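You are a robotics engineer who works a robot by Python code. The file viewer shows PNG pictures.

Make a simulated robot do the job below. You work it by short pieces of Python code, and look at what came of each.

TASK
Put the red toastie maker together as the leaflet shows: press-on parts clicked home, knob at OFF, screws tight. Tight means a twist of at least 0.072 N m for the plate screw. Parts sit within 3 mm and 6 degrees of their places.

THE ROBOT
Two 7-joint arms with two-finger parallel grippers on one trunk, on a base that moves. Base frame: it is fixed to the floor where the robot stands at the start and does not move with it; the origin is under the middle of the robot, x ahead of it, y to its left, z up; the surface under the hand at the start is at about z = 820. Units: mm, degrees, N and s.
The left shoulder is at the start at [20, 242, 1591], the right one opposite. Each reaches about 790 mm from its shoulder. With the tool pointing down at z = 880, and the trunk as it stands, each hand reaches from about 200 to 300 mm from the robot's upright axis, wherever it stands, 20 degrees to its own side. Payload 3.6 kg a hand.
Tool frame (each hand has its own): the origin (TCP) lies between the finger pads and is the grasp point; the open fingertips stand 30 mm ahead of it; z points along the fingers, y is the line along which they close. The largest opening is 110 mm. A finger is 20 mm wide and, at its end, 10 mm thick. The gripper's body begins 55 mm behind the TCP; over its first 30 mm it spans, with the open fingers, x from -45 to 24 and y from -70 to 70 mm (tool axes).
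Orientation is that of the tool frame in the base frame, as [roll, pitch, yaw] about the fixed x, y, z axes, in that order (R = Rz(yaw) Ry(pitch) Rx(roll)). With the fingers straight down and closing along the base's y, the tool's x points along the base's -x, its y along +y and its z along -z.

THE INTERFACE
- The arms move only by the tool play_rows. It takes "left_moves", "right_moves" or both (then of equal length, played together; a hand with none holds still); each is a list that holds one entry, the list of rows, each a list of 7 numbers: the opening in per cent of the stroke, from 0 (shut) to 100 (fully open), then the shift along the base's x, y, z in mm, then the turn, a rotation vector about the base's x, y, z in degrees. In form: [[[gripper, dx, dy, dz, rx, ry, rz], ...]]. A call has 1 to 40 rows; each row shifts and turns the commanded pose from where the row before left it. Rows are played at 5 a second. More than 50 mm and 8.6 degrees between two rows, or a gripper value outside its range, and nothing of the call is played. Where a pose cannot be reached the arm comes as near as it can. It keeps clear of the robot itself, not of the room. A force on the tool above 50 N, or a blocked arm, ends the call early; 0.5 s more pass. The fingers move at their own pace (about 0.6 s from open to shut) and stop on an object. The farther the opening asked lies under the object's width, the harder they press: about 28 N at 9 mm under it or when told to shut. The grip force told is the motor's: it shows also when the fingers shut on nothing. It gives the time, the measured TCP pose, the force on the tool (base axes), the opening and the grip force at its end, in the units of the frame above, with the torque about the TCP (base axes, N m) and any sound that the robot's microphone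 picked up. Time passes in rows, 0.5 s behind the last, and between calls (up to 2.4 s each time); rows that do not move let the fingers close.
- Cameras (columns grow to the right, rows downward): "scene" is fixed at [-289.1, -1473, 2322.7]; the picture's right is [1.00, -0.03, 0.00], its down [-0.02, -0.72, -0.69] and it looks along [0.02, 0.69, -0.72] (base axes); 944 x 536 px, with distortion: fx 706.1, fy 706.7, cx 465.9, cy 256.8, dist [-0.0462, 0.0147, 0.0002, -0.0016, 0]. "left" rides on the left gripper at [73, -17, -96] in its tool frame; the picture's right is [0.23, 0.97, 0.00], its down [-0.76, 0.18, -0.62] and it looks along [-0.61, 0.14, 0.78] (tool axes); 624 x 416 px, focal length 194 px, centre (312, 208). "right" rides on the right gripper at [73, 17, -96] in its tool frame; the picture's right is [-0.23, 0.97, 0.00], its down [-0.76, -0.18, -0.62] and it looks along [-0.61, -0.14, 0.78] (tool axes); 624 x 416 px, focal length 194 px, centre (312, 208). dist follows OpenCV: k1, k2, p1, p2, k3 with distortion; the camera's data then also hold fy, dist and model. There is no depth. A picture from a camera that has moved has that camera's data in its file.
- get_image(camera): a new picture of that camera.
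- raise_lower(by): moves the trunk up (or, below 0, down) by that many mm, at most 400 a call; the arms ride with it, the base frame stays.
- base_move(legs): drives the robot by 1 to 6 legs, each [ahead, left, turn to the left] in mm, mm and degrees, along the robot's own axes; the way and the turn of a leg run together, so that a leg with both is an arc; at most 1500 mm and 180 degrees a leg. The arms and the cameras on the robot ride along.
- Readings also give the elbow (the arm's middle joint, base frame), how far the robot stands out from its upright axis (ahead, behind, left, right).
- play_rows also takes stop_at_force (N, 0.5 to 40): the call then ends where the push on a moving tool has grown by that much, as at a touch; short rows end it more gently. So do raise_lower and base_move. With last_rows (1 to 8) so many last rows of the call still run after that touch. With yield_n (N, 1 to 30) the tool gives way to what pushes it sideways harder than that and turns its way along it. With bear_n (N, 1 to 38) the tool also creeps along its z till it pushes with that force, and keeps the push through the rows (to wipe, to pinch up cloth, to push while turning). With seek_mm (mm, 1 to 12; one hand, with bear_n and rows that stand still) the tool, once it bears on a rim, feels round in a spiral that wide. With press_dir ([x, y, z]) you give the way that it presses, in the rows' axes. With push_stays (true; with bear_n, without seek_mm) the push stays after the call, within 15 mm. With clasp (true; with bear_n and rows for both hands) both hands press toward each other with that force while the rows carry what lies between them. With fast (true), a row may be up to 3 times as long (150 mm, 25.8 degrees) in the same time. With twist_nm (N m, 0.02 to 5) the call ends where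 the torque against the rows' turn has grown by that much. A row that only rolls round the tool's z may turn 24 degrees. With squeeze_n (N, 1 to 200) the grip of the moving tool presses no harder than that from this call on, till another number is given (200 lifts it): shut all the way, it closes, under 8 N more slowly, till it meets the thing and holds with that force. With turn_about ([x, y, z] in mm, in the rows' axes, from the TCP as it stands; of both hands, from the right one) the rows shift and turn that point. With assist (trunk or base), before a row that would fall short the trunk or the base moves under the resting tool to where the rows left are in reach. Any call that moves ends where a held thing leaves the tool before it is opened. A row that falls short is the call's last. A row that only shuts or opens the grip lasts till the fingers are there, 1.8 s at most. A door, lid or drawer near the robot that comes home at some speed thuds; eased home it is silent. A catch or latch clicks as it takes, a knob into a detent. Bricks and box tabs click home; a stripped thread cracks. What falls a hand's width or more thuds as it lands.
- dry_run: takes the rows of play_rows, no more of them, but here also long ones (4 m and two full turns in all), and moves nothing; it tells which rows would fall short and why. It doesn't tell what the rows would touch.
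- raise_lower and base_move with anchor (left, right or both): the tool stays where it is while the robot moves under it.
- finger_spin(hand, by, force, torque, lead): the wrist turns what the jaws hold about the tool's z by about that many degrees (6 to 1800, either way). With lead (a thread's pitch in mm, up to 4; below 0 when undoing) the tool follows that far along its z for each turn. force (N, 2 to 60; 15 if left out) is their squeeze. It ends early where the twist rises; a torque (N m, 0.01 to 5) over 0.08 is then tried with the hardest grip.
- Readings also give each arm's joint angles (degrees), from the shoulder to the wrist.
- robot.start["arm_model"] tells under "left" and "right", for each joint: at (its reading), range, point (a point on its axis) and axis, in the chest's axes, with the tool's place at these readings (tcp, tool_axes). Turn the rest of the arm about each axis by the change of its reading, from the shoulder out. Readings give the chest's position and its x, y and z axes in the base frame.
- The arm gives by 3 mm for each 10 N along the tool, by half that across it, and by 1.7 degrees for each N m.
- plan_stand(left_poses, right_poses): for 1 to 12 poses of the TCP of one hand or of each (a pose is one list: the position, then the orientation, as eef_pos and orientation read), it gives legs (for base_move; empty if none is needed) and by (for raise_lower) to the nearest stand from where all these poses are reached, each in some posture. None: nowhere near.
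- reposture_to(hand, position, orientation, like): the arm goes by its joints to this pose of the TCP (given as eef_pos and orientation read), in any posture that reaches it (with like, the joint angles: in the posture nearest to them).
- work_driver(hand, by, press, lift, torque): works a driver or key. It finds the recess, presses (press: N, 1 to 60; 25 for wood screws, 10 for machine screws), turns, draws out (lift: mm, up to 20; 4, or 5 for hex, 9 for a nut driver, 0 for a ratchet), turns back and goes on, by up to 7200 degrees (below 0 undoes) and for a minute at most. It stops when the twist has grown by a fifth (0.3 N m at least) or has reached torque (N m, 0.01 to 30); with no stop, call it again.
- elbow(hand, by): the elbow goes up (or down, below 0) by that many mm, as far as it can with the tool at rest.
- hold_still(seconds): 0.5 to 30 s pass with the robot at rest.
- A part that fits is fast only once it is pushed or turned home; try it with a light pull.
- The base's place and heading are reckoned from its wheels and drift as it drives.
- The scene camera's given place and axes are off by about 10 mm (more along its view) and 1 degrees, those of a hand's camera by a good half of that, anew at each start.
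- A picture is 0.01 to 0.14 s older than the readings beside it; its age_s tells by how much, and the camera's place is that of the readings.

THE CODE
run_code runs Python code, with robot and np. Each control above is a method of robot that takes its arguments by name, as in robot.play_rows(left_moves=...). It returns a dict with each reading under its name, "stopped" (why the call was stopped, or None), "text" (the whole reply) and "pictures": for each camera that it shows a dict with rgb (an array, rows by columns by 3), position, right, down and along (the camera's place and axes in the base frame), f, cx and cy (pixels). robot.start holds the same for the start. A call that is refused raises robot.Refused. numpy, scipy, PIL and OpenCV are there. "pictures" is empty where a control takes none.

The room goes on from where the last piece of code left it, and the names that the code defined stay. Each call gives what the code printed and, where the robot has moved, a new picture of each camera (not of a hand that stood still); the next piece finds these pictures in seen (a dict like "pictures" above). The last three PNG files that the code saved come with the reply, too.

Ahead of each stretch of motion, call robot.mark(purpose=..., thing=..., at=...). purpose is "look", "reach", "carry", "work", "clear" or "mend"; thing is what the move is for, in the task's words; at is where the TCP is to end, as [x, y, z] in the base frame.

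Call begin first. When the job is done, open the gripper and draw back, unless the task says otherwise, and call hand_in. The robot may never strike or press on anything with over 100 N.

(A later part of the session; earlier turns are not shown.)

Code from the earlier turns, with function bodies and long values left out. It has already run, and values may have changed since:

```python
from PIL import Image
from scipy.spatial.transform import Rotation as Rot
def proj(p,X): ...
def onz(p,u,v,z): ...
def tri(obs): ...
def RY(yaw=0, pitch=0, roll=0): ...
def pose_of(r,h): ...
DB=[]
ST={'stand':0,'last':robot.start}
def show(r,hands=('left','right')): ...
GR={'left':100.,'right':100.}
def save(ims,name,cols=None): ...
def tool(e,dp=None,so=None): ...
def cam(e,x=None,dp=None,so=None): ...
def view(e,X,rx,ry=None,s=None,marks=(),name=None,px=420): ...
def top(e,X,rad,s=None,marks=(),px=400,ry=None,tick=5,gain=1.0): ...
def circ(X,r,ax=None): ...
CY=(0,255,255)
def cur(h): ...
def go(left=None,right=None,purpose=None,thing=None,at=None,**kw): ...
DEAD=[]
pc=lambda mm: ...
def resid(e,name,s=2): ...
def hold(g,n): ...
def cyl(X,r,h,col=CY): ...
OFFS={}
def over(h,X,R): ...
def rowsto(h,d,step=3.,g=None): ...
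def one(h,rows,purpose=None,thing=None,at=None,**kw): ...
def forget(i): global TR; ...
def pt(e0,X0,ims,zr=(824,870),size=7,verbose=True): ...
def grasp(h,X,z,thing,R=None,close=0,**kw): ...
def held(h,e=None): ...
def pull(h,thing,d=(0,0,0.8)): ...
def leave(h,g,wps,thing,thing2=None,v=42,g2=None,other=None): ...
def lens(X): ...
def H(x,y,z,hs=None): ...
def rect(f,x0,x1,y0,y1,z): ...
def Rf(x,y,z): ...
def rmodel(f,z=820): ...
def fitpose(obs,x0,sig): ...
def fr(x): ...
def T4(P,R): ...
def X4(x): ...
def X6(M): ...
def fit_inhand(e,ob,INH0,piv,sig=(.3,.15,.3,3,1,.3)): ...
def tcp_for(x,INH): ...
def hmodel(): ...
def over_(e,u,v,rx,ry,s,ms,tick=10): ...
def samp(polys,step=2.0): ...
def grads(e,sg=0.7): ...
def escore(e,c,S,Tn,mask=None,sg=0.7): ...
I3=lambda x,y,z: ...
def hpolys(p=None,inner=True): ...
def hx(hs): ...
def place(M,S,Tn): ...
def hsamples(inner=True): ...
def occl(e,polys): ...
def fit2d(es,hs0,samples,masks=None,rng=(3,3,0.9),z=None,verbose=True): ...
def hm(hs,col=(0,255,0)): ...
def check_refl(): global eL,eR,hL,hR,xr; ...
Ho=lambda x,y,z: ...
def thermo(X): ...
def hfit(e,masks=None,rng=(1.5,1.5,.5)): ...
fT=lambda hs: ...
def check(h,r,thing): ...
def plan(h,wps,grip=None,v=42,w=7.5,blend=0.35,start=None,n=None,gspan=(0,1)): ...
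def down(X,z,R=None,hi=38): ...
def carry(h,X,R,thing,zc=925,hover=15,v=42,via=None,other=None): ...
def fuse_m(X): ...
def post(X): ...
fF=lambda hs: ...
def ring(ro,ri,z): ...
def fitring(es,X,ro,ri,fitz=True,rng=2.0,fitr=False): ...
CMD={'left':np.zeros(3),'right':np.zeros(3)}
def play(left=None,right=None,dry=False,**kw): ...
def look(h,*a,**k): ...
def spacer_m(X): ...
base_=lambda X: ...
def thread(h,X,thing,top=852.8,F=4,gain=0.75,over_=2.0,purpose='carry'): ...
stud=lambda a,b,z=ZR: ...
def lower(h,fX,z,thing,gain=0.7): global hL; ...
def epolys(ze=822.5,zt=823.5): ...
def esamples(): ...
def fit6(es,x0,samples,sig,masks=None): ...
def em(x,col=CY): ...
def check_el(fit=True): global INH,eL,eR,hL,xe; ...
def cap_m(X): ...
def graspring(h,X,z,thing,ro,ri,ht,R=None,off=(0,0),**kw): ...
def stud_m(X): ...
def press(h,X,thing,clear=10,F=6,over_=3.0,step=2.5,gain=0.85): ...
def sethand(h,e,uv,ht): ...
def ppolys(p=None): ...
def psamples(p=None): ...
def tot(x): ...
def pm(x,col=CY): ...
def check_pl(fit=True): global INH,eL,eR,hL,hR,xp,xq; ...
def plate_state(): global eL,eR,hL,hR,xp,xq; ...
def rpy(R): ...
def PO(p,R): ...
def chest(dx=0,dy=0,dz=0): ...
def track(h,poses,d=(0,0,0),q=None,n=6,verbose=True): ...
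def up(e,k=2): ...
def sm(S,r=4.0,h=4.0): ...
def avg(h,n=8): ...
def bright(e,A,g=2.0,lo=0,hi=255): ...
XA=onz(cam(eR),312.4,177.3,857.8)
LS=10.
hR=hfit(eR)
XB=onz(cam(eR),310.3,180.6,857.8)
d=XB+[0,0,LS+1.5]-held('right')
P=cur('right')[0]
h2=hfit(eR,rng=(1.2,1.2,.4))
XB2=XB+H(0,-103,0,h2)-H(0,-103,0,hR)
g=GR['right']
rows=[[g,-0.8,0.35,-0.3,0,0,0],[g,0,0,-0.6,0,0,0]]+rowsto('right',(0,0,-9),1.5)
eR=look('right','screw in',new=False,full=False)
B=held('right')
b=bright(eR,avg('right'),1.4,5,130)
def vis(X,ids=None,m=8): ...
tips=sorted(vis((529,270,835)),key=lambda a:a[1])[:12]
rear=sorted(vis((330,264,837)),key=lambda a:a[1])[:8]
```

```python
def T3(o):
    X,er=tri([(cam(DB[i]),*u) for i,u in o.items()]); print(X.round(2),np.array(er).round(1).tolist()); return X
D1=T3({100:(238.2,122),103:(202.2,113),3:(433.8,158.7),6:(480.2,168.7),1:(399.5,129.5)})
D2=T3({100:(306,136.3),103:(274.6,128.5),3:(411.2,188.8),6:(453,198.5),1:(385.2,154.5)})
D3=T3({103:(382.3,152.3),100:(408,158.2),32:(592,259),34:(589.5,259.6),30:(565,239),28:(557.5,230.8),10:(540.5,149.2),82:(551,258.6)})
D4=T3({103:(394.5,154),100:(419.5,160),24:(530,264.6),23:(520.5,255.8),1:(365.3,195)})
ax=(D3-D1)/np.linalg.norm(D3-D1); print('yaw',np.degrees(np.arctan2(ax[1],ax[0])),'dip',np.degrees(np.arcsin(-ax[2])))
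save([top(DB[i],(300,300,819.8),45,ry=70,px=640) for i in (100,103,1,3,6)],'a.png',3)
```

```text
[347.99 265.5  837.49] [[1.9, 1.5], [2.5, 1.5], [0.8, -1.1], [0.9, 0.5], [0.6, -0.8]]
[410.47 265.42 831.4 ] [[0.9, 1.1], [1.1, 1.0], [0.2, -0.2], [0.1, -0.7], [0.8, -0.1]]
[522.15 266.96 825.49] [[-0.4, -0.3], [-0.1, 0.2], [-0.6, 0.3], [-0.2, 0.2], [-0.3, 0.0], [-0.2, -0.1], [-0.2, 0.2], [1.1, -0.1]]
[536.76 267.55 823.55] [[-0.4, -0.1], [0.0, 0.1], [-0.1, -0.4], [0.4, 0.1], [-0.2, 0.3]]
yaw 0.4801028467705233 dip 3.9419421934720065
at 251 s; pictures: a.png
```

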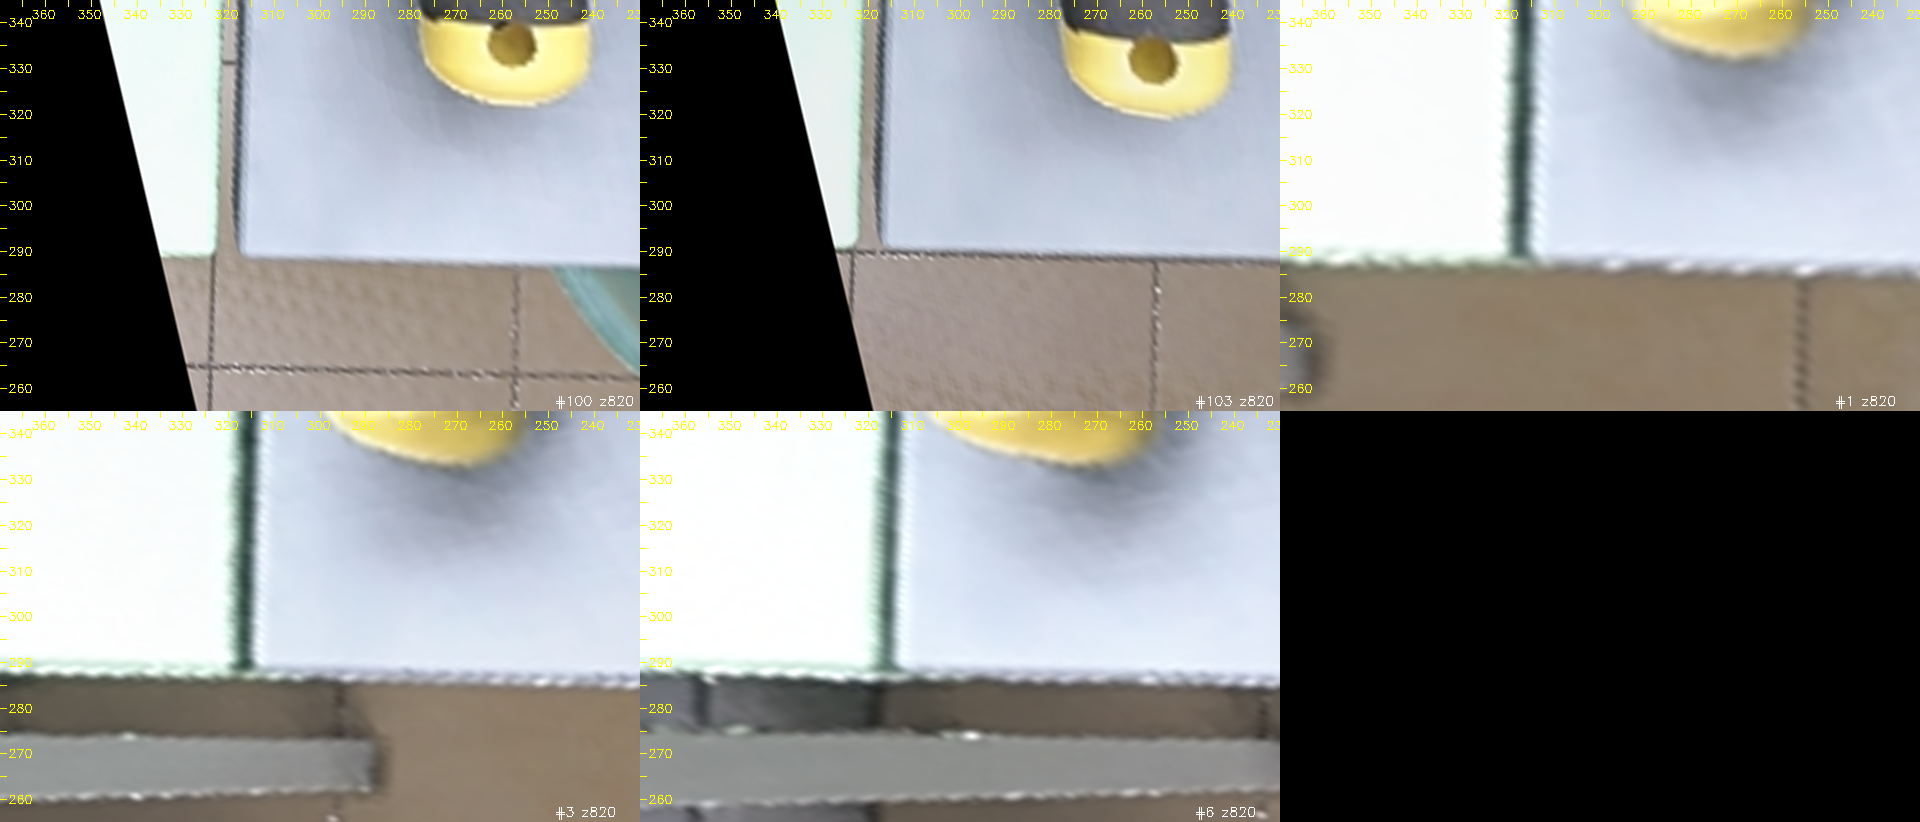

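```python
def RD(roll=0,dip=4.1,yaw=0.6):  # along the driver, camera up
    return RY(yaw-180,-(90-dip))@Rot.from_euler('z',roll,degrees=True).as_matrix()
print(RD().round(2))
for dz in (120,150):
    print('dz',dz)
    track('left',[((447,257,928+dz),RY(-90)),((370,262,930),RY(-140,-25)),((300,265,880),RY(-175,-62)),((280,264.7,842),RD()),((340,265.3,837.5),RD()),((340,265,880),RD()),((380,200,980),RY(-150,-50)),((440,60,1075),RY(-110,-10)),((451,-19,1070),RY(-90)),((432,-224,1070),RY(-90))],d=(-12,0,dz),n=8)
```

```text
[[ 0.07  0.01  1.  ]
 [ 0.   -1.    0.01]
 [ 1.    0.   -0.07]]
dz 120
[ 447  257 1048] [  16.   76.  -27.  122.  100. -101.  -21.] err 0.0 el [ 205.  410. 1280.] wr [ 447.  257. 1238.]
[370 262 930] [ -8.  74. -42. 128.  33. -80. -49.] err 0.0 el [ 160.  406. 1256.] wr [ 308.  210. 1102.]
[300 265 880] [-24.  66. -58. 103. -58. -74. -18.] err 0.0 el [ 103.  385. 1224.] wr [133. 250. 969.]
[280. 265. 842.] [-20.  45. -57.  66. -81. -97.  14.] err 0.0 el [  76.  313. 1140.] wr [ 90. 263. 856.]
[340. 265. 838.] [-12.  45. -59.  66. -81. -90.  10.] err 0.0 el [ 105.  315. 1132.] wr [150. 263. 851.]
[340 265 880] [-17.  53. -57.  81. -77. -89.   3.] err 0.0 el [  99.  346. 1166.] wr [150. 263. 894.]
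[380 200 980] [ -18.   58.  -41.  137.   -0. -100.  -49.] err 0.0 el [ 112.  365. 1187.] wr [ 254.  127. 1102.]
[ 440   60 1075] [   2.  -21.  -10.  135.   33. -162.  -55.] err 17.6 el [ 171.   -5. 1072.] wr [ 405.   23. 1240.]
[ 451  -19 1070] [   2.  -21.  -17.  128.   45. -162.  -18.] err 25.7 el [ 174.   -9. 1074.] wr [ 416.  -21. 1231.]
[ 432 -224 1070] [  22.  -21.  -47.   99.   70. -162.   32.] err 25.4 el [ 261.  -21. 1096.] wr [ 423. -214. 1238.]
dz 150
[ 447  257 1078] [  16.   76.  -27.  122.  100. -101.  -21.] err 0.0 el [ 205.  410. 1310.] wr [ 447.  257. 1268.]
[370 262 930] [ -8.  69. -44. 123.  29. -78. -51.] err 0.0 el [ 155.  396. 1263.] wr [ 308.  210. 1102.]
[300 265 880] [-21.  60. -59.  95. -62. -71. -16.] err 0.0 el [  98.  370. 1230.] wr [133. 250. 969.]
[280. 265. 842.] [-16.  38. -58.  53. -83. -98.  21.] err 0.0 el [  82.  283. 1144.] wr [ 90. 263. 856.]
[340. 265. 838.] [ -9.  38. -59.  53. -84. -91.  17.] err 0.0 el [ 113.  285. 1137.] wr [150. 263. 851.]
[340 265 880] [-14.  47. -58.  71. -80. -89.   8.] err 0.0 el [ 102.  324. 1172.] wr [150. 263. 894.]
[380 200 980] [-17.  55. -43. 130.  -5. -96. -50.] err 0.0 el [ 109.  356. 1205.] wr [ 254.  127. 1102.]
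[ 440   60 1075] [   2.  -21.   -8.  131.   35. -162.  -53.] err 8.3 el [ 172.   -4. 1102.] wr [ 418.   26. 1252.]
[ 451  -19 1070] [   3.  -21.  -15.  124.   47. -162.  -18.] err 16.0 el [ 176.   -8. 1104.] wr [ 430.  -20. 1243.]
[ 432 -224 1070] [  21.  -21.  -47.   96.   70. -162.   32.] err 15.7 el [ 258.  -21. 1125.] wr [ 428. -219. 1249.]
at 251 s; pictures: none, as the robot has not moved
```

```python
P=cur('right')[0]
robot.mark(purpose='clear',thing='plate screw',at=[431.4,-225.4,910])
play(right=hold(pc(16),1)+[[pc(16),0,0,4,0,0,0],[pc(16),0,0,12,0,0,0]],quiet=True)
robot.mark(purpose='reach',thing='screwdriver',at=[447,257,1078])
r=robot.raise_lower(by=150); show(r)
ST['nleft']=ST.get('nleft',0)+1; ST['nright']=ST.get('nright',0)+1
eR=look('right','raised'); eL=look('left','raised',new=False,full=False)
```

```text
t 255.1 stopped: None
  left [447.5, 256.4, 1077.5] [-179.7, -0.4, 90.1] F [1.7, -0.4, -1.1] T [0.0, 0.0, 0.01] w 43.8 g 0.2 q [25.9, 76.3, -42.2, 119.3, 100.6, -98.7, -21.2] el [207.1, 407.2, 1321.3]
  right [430.3, -223.4, 1060.0] [179.9, -0.1, -95.1] F [0.0, 0.3, 0.2] T [0.01, 0.0, 0.01] w 15.9 g 0.0 q [69.6, 31.5, -95.9, 120.4, 97.0, -102.3, 37.9] el [408.7, -510.0, 1288.3]
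  base [120.3, -132.2, -0.1] chest [130.3, -129.5, 1395.6]
#114 right matched 55 err 0.37 new 13 P [ 430.7  -223.71 1059.45] rot [ 0.12  0.08 84.98] dp [-0.77 -0.18 -0.61 -0.07  0.04 -0.01] so [ 1.34 -0.94 -0.08  0.02]
#115 left matched 14 err 0.97 new 0 P [ 448.32  255.69 1078.  ] rot [ -0.33   0.36 -89.91] dp [-0.05 -0.13  0.15 -0.    0.02  0.04] so [ 1.34 -0.94 -0.08  0.02]
at 255 s; pictures: scene, right, left
```

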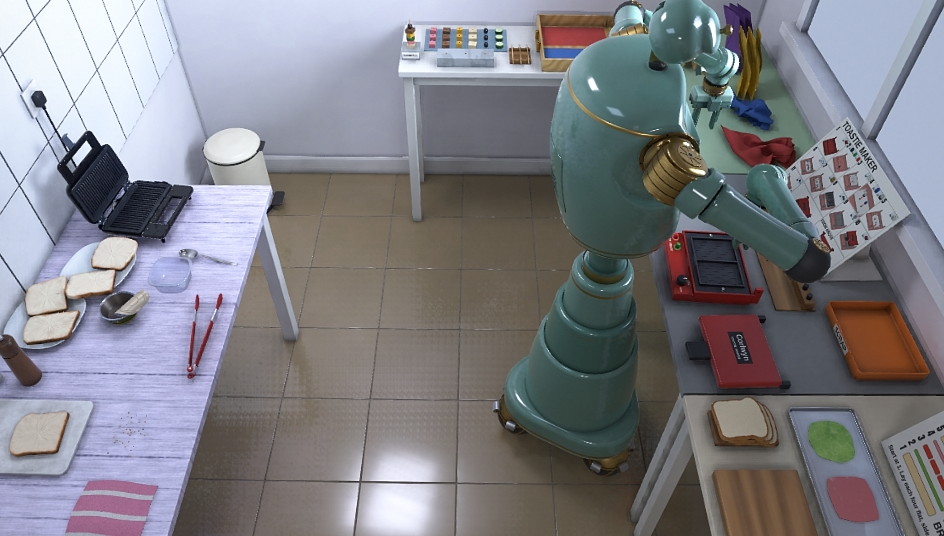

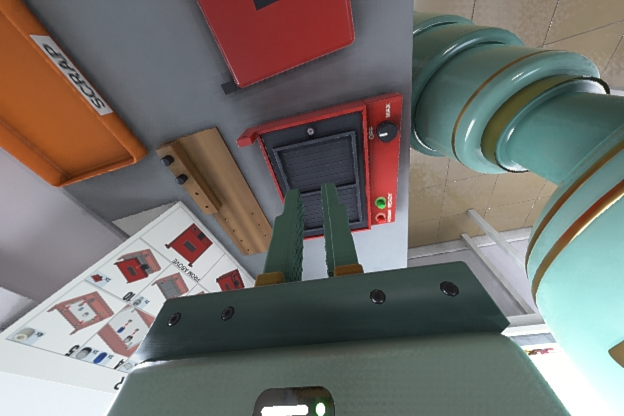

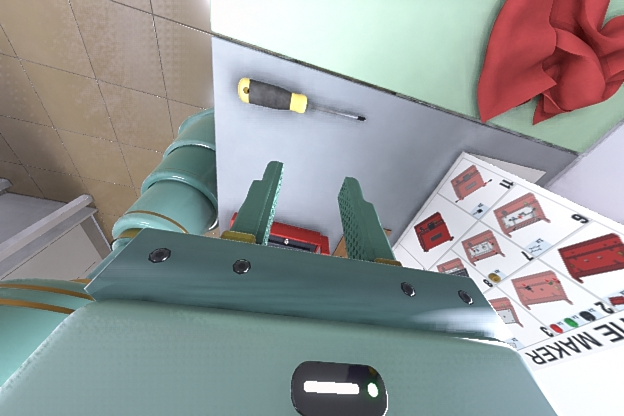

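```python
DA=np.array([348,265.3,837.0]); DZ=RD()[:,2]
G=DA+DZ*(-8.5); PRE=G-DZ*48; print(G,PRE)
L=plan('left',[((385,262,985),RY(-135,-22)),((305,265,895),RY(-172,-62)),(PRE+[-4,0,16],RD(dip=8)),(PRE,RD(),8)],grip=pc(58),w=8)
Rr=plan('right',[((428,-330,1020),RY(85,12)),((425,-385,950),RY(85,22))],grip=pc(90))
print(len(L),len(Rr)); Rr=Rr+hold(Rr[-1][0],len(L)-len(Rr))
go(L,Rr,'reach','screwdriver',PRE)
eL=look('left','driver pre',new=False,full=False); eR=look('right','park')
Image.fromarray(np.hstack([eL['rgb'],eR['rgb']])).resize((1872,624),Image.LANCZOS).save('b.png')
```

```text
[339.52221821 265.21121763 837.60772828] [291.64768577 264.70985837 841.0396056 ]
19 7
dry: every row is in reach
t 259.6 stopped: None
  left [290.8, 265.5, 842.7] [-180.0, -85.9, 0.6] F [-0.3, -1.0, 0.4] T [0.02, -0.02, 0.04] w 58.2 g 0.0 q [-13.6, 39.6, -67.6, 53.2, -74.8, -99.9, 19.9] el [96.7, 292.1, 1142.9]
  right [422.5, -385.0, 951.6] [179.9, 22.2, -95.2] F [0.9, -0.5, 0.2] T [0.02, 0.0, 0.03] w 89.8 g 0.1 q [44.5, 65.0, -87.7, 110.9, 83.1, -49.9, -26.6] el [257.3, -641.4, 1281.2]
  > left joints allow a turn about the tool's z of: [200.0, -150.0]
  > right joints allow a turn about the tool's z of: [200.0, -140.0]
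  base [120.3, -132.2, -0.1] chest [129.3, -129.1, 1396.6]
#116 left matched 0 err None new 0 P [292.15 263.96 842.37] rot [  -0.36   85.89 -179.78] dp [0. 0. 0. 0. 0. 0.] so [ 1.34 -0.94 -0.08  0.02]
#117 right matched 141 err 0.13 new 31 P [ 423.98 -385.36  950.42] rot [  0.11 -22.18  84.81] dp [ 0.29 -0.32 -0.14  0.   -0.    0.02] so [ 1.37 -1.02 -0.05  0.03]
at 260 s; pictures: scene, right, left, b.png
```

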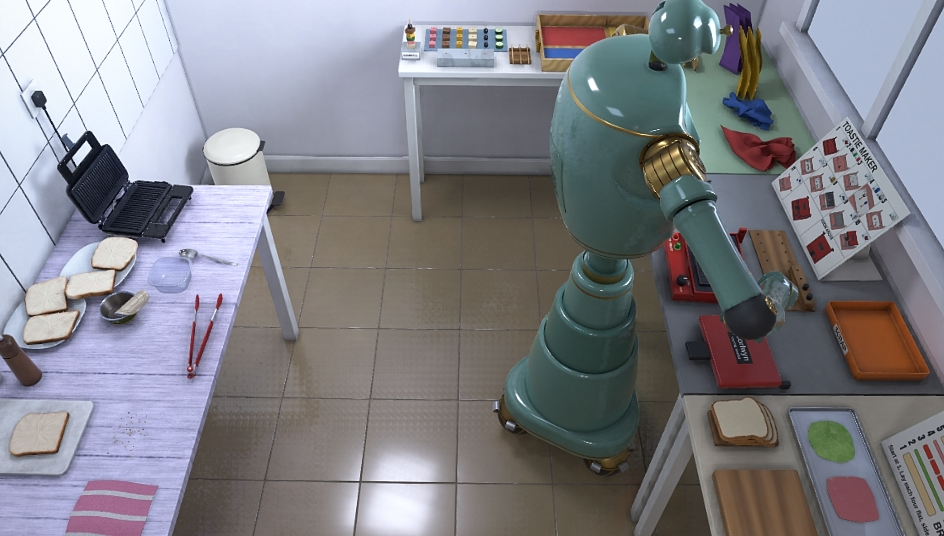

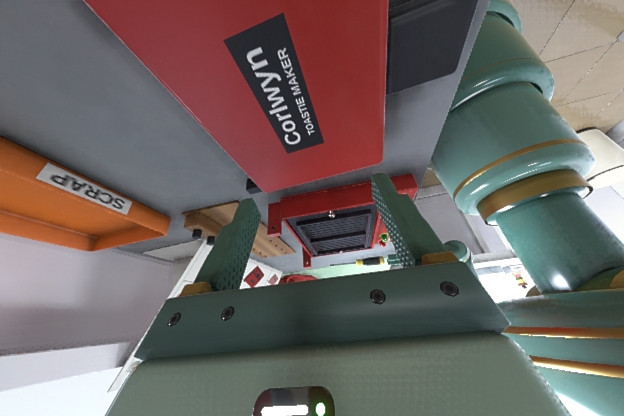

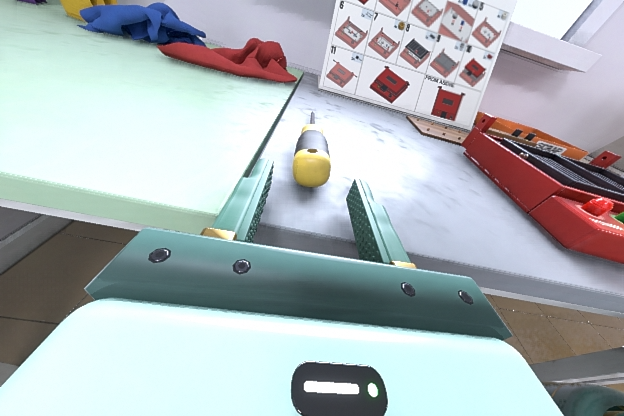

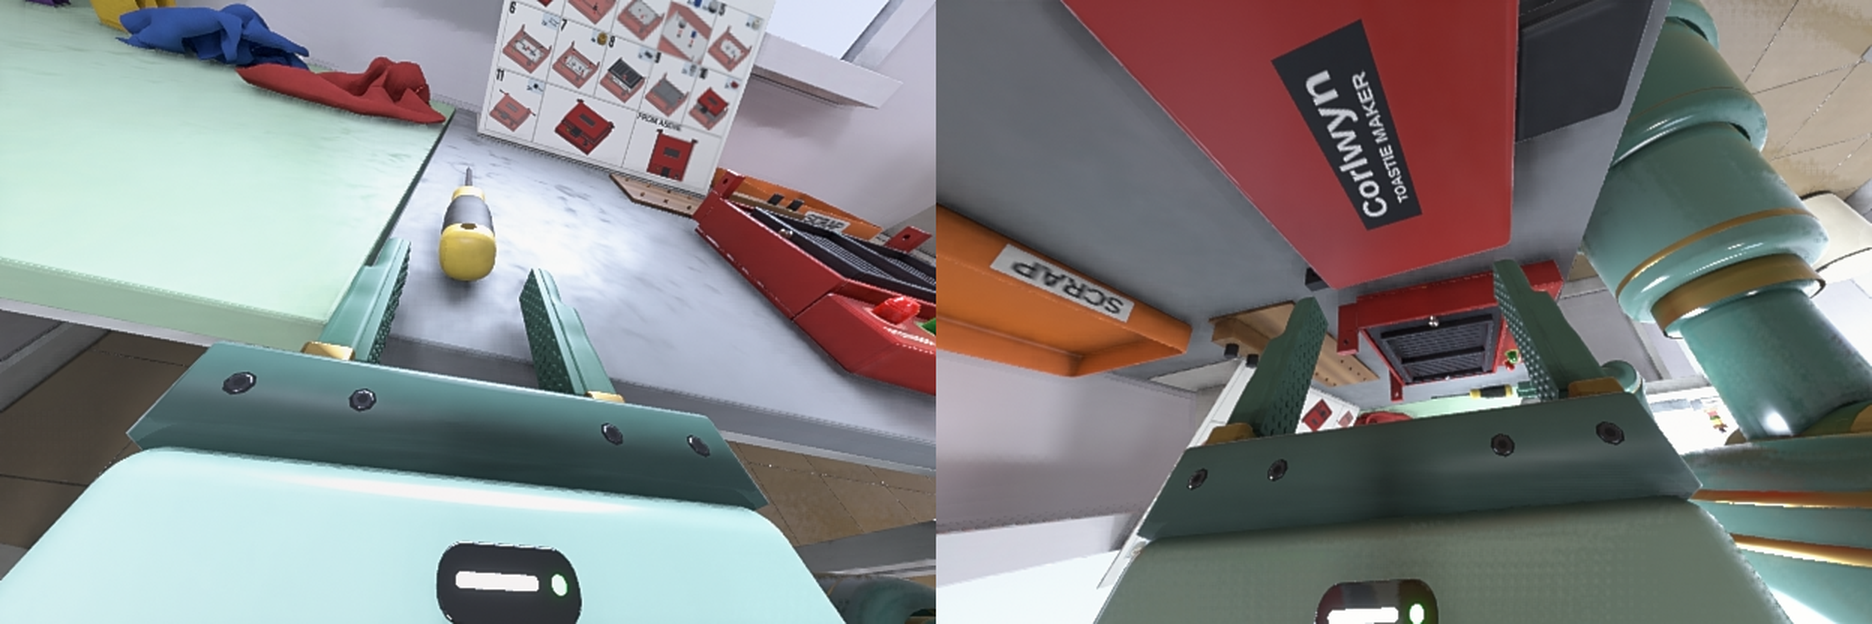

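```python
PROF=[(2,9),(7,14.5),(18,17),(55,16.5),(80,12.7),(97,14),(104,9),(110,3),(192,3),(207,1)]
def dmarks(rear,z,col=CY):
    z=np.array(z)/np.linalg.norm(z); a=np.cross(z,[0.1,0.3,0.9]); a/=np.linalg.norm(a); b=np.cross(z,a)
    return [(circ(rear+z*s,r,np.array([a,b])),col) for s,r in PROF]
REAR=DA-DZ*18
edge=[([(287+(y-265)*0.026,y,819.8) for y in (150,400)],(255,0,255))]
save([over_(eL,312,150,45,48,9,[]),over_(eL,312,150,45,48,9,dmarks(REAR,DZ))],'a.png')
Image.fromarray(over_(eL,330,215,150,60,6,edge)).save('b.png')
save([view(DB[i],REAR+DZ*100,105,ry=45,s=4,marks=dmarks(REAR,DZ)) for i in (100,103,115,3)],'c.png',2)
```

```text
at 260 s; pictures: a.png, b.png, c.png
```

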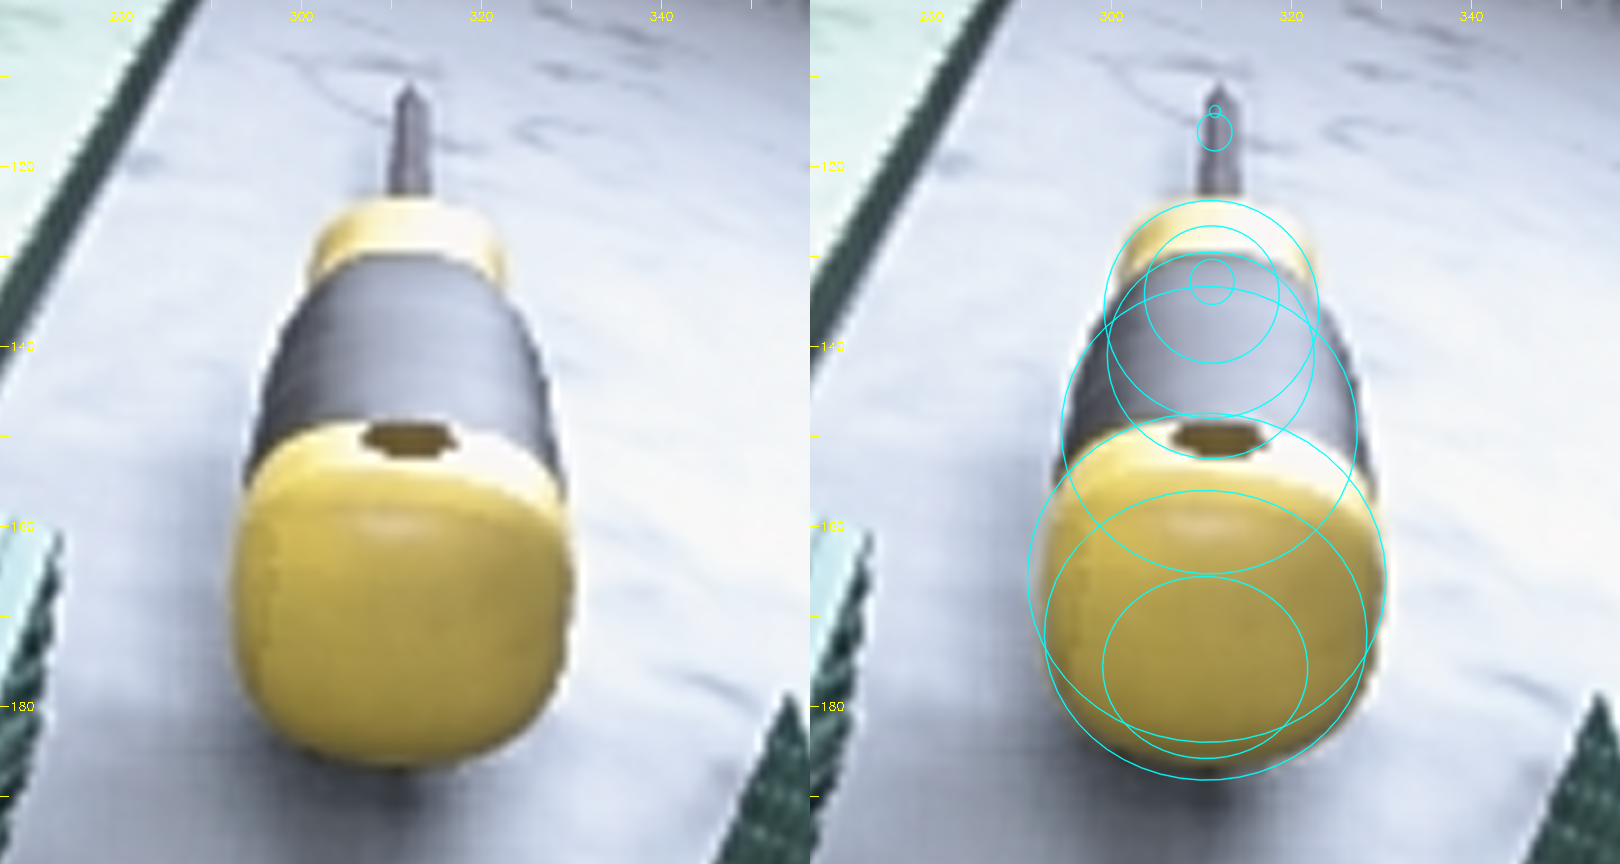

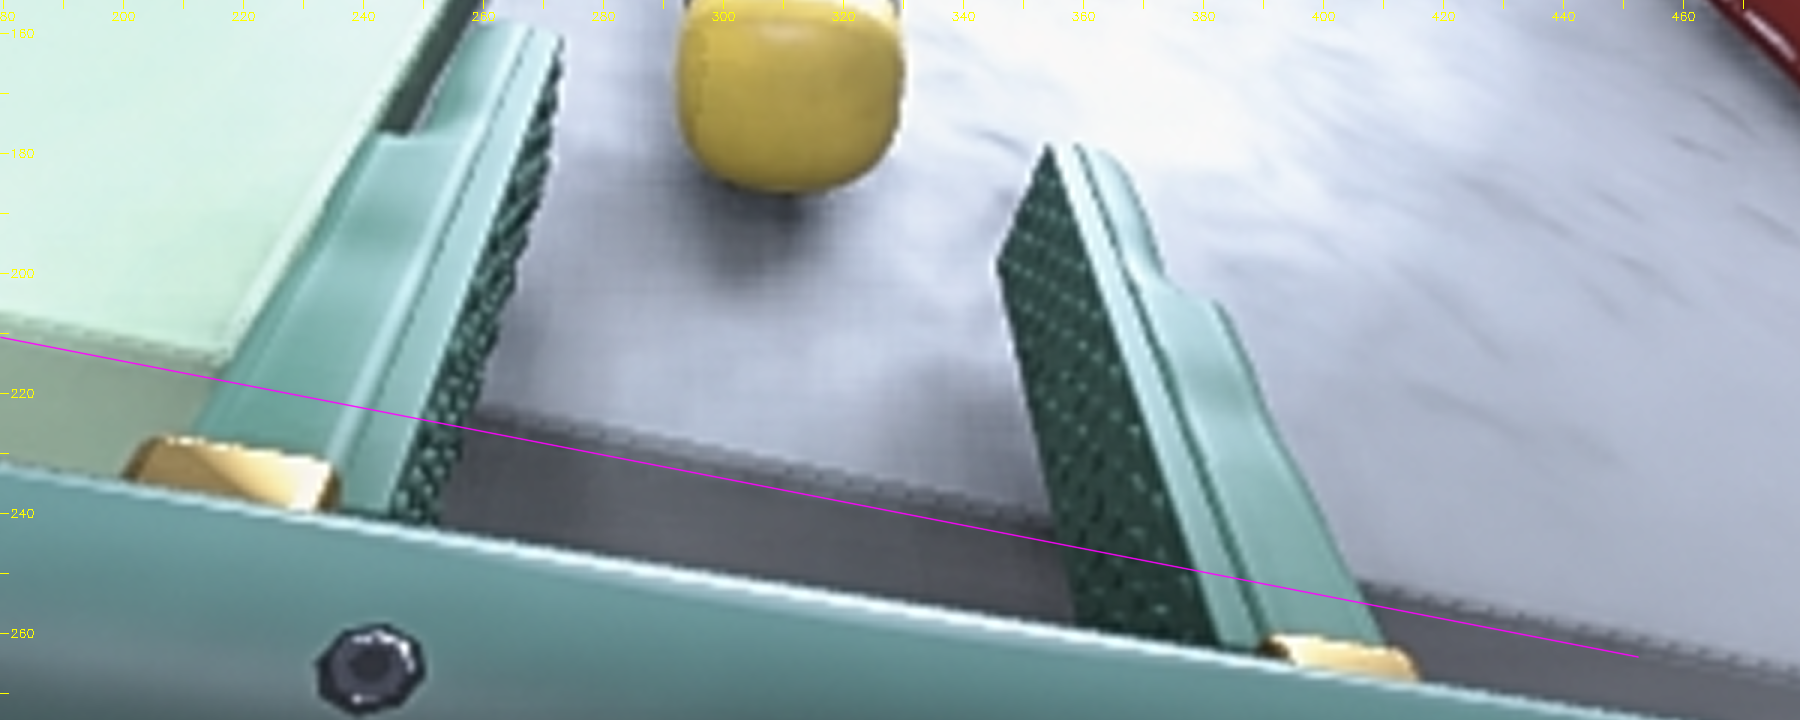

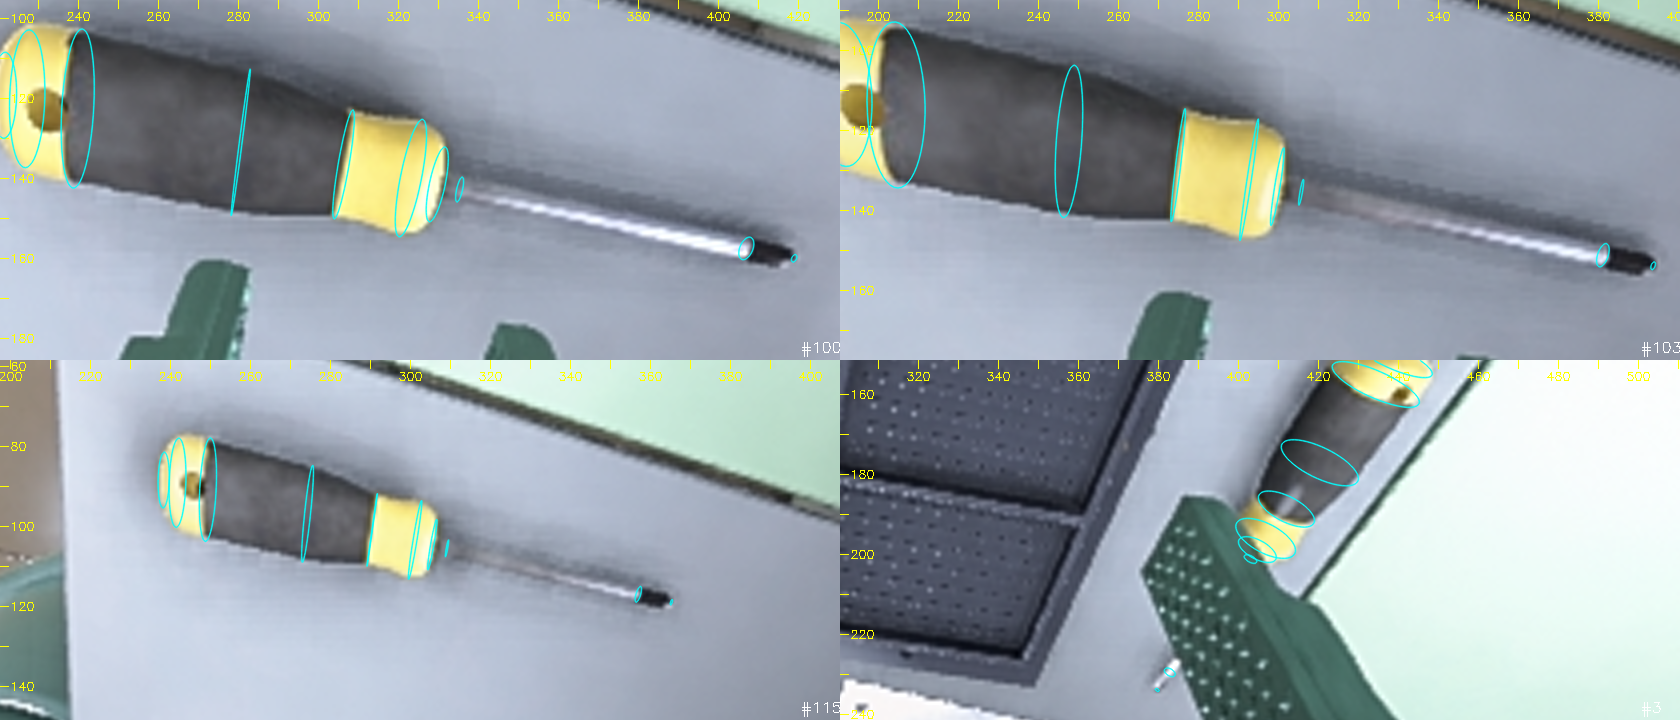

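```python
RG=RD(dip=3.3,yaw=0.55); G=np.array([338.5,264.6,837.6]); P=cur('left')[0]
rows=plan('left',[(G-RG[:,2]*25,RG,12),(G,None,8)],grip=pc(48))
r=one('left',rows,'reach','screwdriver',G,stop_at_force=6)
eL=look('left','driver in',new=False,full=False)
REAR2=np.array([330,264.6,838.1])
save([over_(eL,312,175,60,62,7,[]),over_(eL,312,175,60,62,7,dmarks(REAR2,RG[:,2]))],'a.png')
```

```text
dry: every row is in reach
t 262.5 stopped: None
  left [336.7, 266.7, 835.7] [-179.7, -86.8, 0.1] F [0.5, 0.4, -0.4] T [-0.02, 0.01, -0.03] w 47.3 g 0.1 q [-7.9, 38.2, -68.2, 50.0, -76.2, -95.4, 19.3] el [118.0, 285.5, 1135.5]
  > left joints allow a turn about the tool's z of: [190.0, -150.0]
  base [120.3, -132.2, -0.1] chest [129.4, -129.0, 1396.6]
#118 left matched 0 err None new 0 P [337.58 265.59 835.99] rot [ -1.63  86.76 178.79] dp [0. 0. 0. 0. 0. 0.] so [ 1.37 -1.02 -0.05  0.03]
at 262 s; pictures: scene, left, a.png
```

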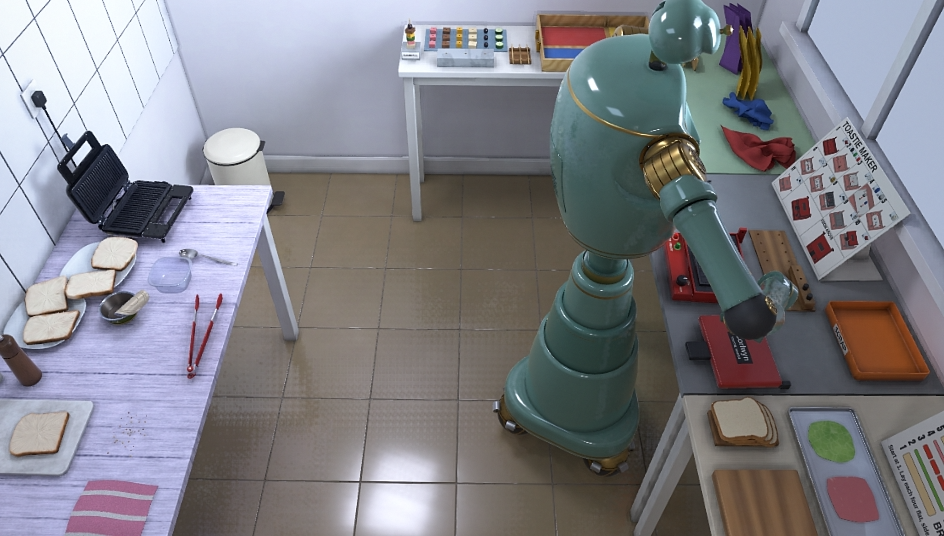

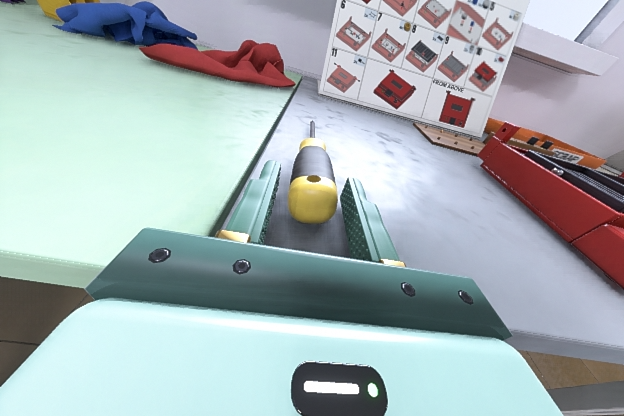

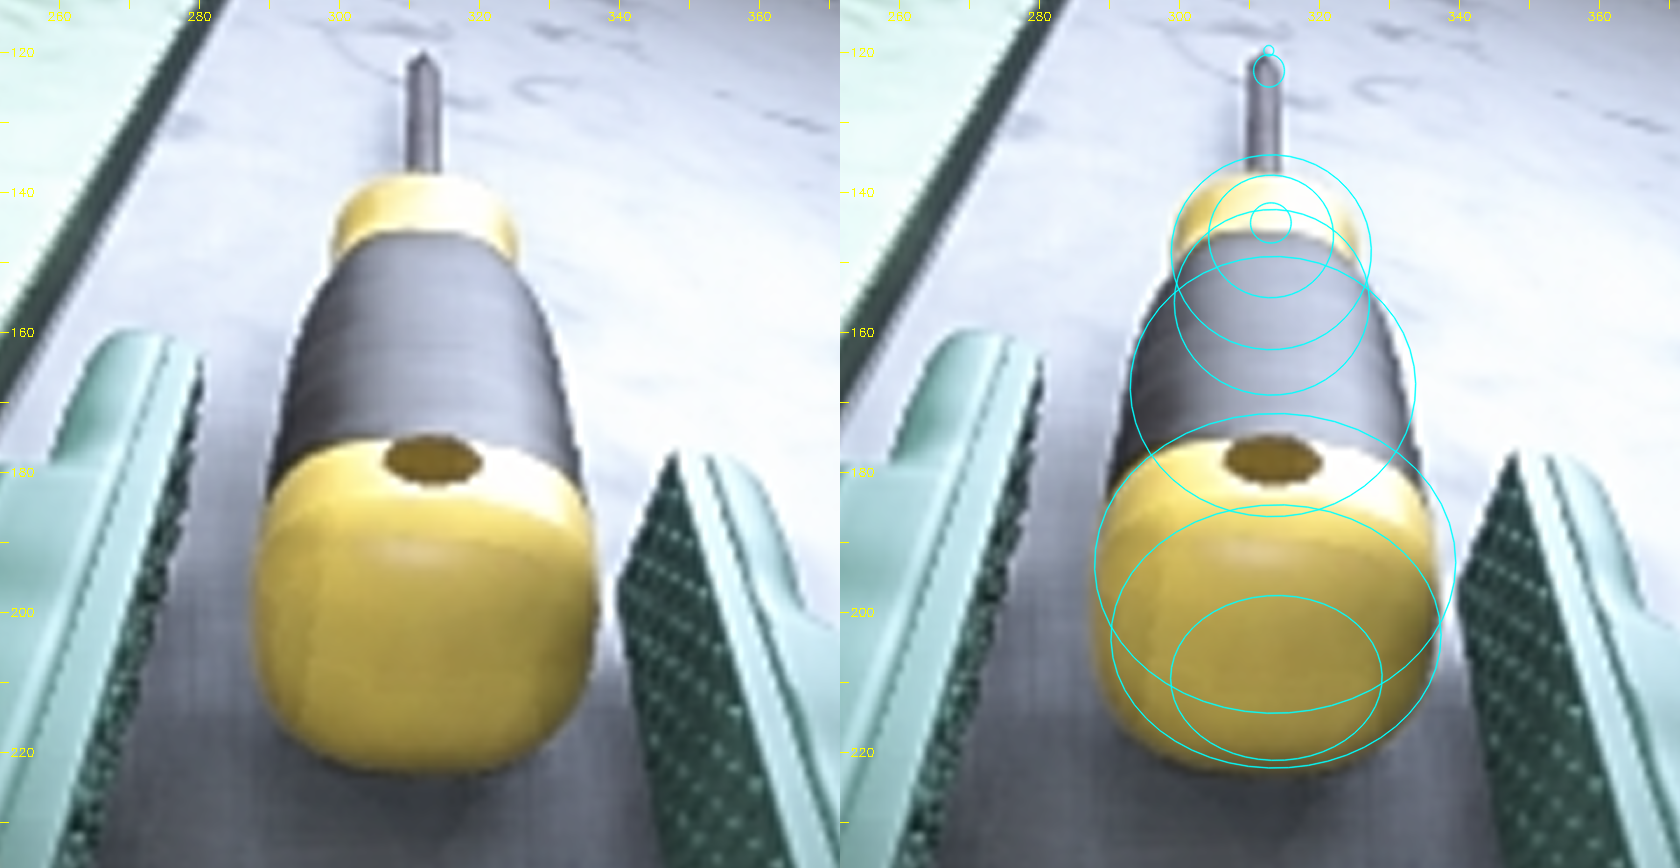

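```python
r=one('left',hold(0,1),'reach','screwdriver',cur('left')[0],nodry=True)
eL=look('left','driver gripped',new=False,full=False); GP,GRm=tool(eL); GPraw=pose_of(ST['last'],'left'); GCMD=CMD['left'].copy()
rear=GP-GRm[:,2]*8
save([over_(eL,312,175,60,62,7,[]),over_(eL,312,175,60,62,7,dmarks(rear,GRm[:,2]))],'a.png')
LD=199.
for yaw in (-90,-60,-120):
    T=np.r_[XA[:2],866+LD+15]
    w=[(GP+[0,0,25],GRm,12),((350,250,930),RY(-172,-72)),((400,150,1030),RY(-135,-32)),((T[0],T[1]+25,T[2]+25),RY(yaw)),(T,None,12)]
    rows=plan('left',w); print(yaw,len(rows)); play(left=rows,dry=True)
```

```text
t 263.3 stopped: None
  left [336.5, 266.7, 835.6] [-179.3, -86.7, -0.2] F [-0.2, 0.5, 0.8] T [0.01, -0.03, -0.01] w 32.3 g 27.7 q [-7.9, 38.1, -68.2, 49.8, -76.2, -95.5, 19.4] el [117.9, 281.9, 1134.2]
  > left_mean force: [-0.48, -0.14, 0.54]
  > right_mean force: [0.06, -0.03, -0.14]
  > left joints allow a turn about the tool's z of: [190.0, -150.0]
  base [120.3, -132.2, -0.1] chest [129.3, -129.1, 1396.6]
#119 left matched 0 err None new 0 P [337.37 265.68 835.82] rot [ -2.01  86.74 178.43] dp [0. 0. 0. 0. 0. 0.] so [ 1.37 -1.02 -0.05  0.03]
-90 23
dry: every row is in reach
-60 27
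dry: every row is in reach
-120 21
dry: every row is in reach
at 263 s; pictures: scene, left, a.png
```

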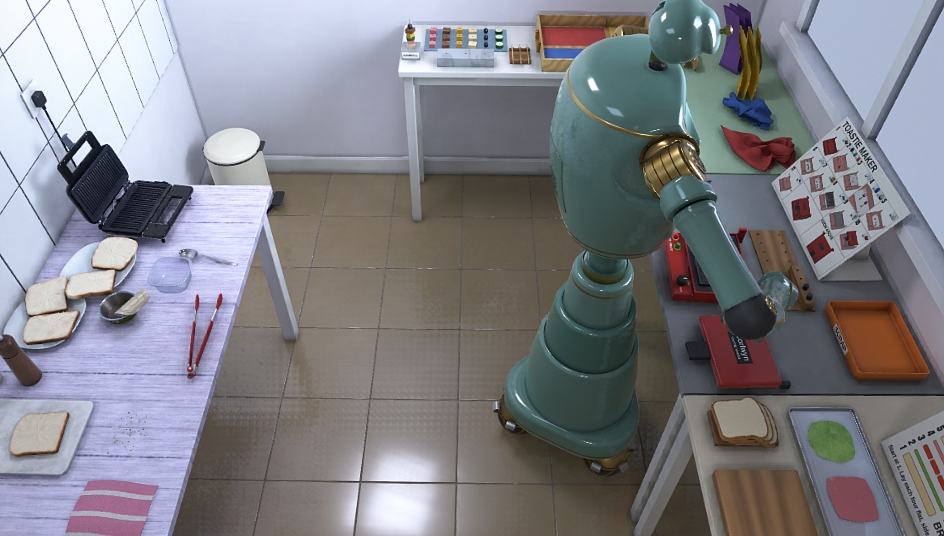

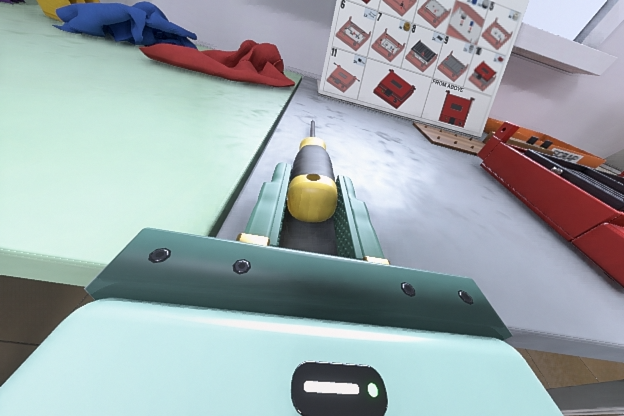

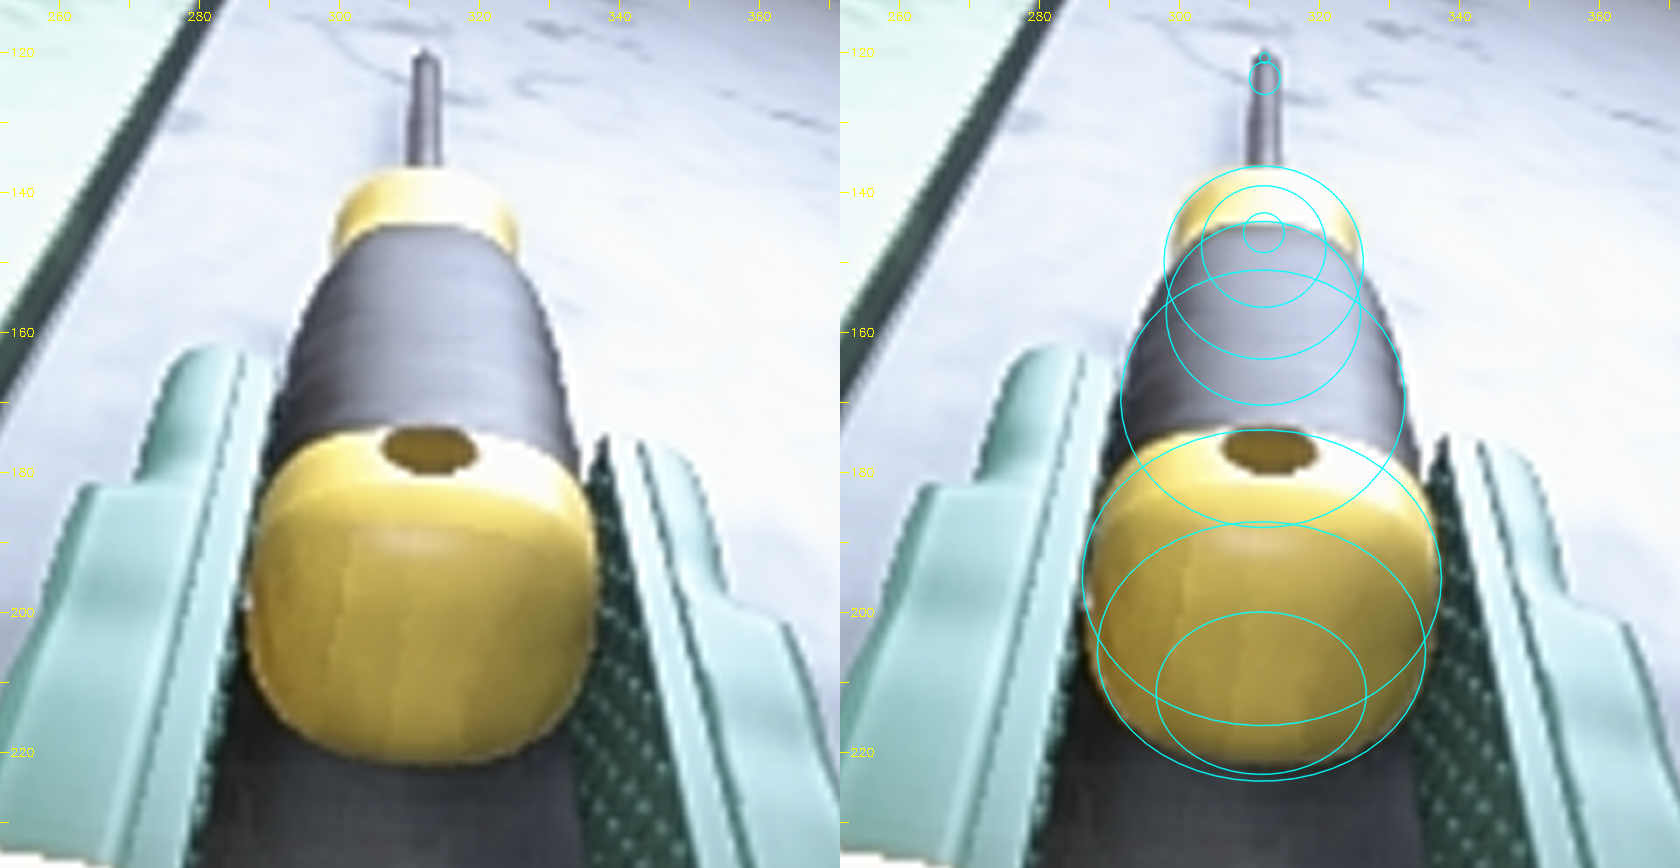

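```python
DEAD.append((320,545,240,290,119))
RV=RY(-120); T=np.r_[XA[:2],866+LD+13]
w=[(GP+[-1,0,25],GRm,12),((350,250,935),RY(-172,-72)),((400,150,1045),RY(-140,-32)),((T[0],T[1]+22,T[2]+22),RV),(T,None,10)]
rows=plan('left',w)
def path(h,rows):
    P,R=cur(h); out=[]
    for r in rows: P=P+r[1:4]; R=Rot.from_rotvec(r[4:],degrees=True).as_matrix()@R; out.append((P,R))
    return out
print([tuple(int(a) for a in (P+R[:,2]*LD)) for P,R in path('left',rows)])
one('left',rows,'carry','screwdriver',T)
eL=look('left','driver over',new=False,full=False); eR=look('right','driver over',new=False,full=False)
P,R=tool(eL); tip=P+R[:,2]*LD; print('tip',tip.round(2),XA)
HA=np.r_[XA[:2],866]
save([view(eL,tip,16,px=640,marks=[([tip],CY),(circ(HA,4),(255,0,255))]),view(eR,tip,16,px=640,marks=[([tip],CY),(circ(HA,4),(255,0,255))])],'a.png')
```

```text
[(535, 267, 830), (535, 267, 841), (536, 268, 854), (538, 272, 863), (537, 274, 870), (535, 272, 870), (531, 268, 868), (524, 261, 867), (515, 253, 867), (505, 243, 869), (493, 230, 871), (481, 210, 874), (474, 177, 876), (467, 137, 879), (461, 96, 883), (456, 53, 890), (449, 13, 895), (450, -2, 894), (450, -9, 888), (450, -16, 881), (450, -19, 878)]
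dry: every row is in reach
t 269.0 stopped: None
  left [449.0, -18.4, 1079.8] [-179.7, -0.2, 59.9] F [0.6, 0.7, -0.8] T [0.0, 0.0, 0.01] w 32.3 g 28.4 q [55.2, 33.3, -75.0, 120.3, 103.8, -123.2, 3.4] el [377.9, 256.9, 1238.3]
  > left joints allow a turn about the tool's z of: [190.0, -170.0]
  base [120.3, -132.2, -0.1] chest [129.0, -128.7, 1397.8]
#120 left matched 72 err 0.35 new 0 P [ 449.82  -20.35 1079.95] rot [  -0.17    0.12 -120.12] dp [ 0.36 -0.69 -0.29 -0.04 -0.03 -0.05] so [ 1.37 -1.02 -0.05  0.03]
#121 right matched 170 err 0.11 new 0 P [ 424.15 -385.3   950.37] rot [  0.11 -22.17  84.81] dp [ 0.26 -0.31 -0.2  -0.   -0.    0.02] so [ 1.37 -1.02 -0.05  0.03]
tip [449.51 -19.7  880.95] [450.85685581 -19.11139852 857.8       ]
at 269 s; pictures: scene, left, a.png
```

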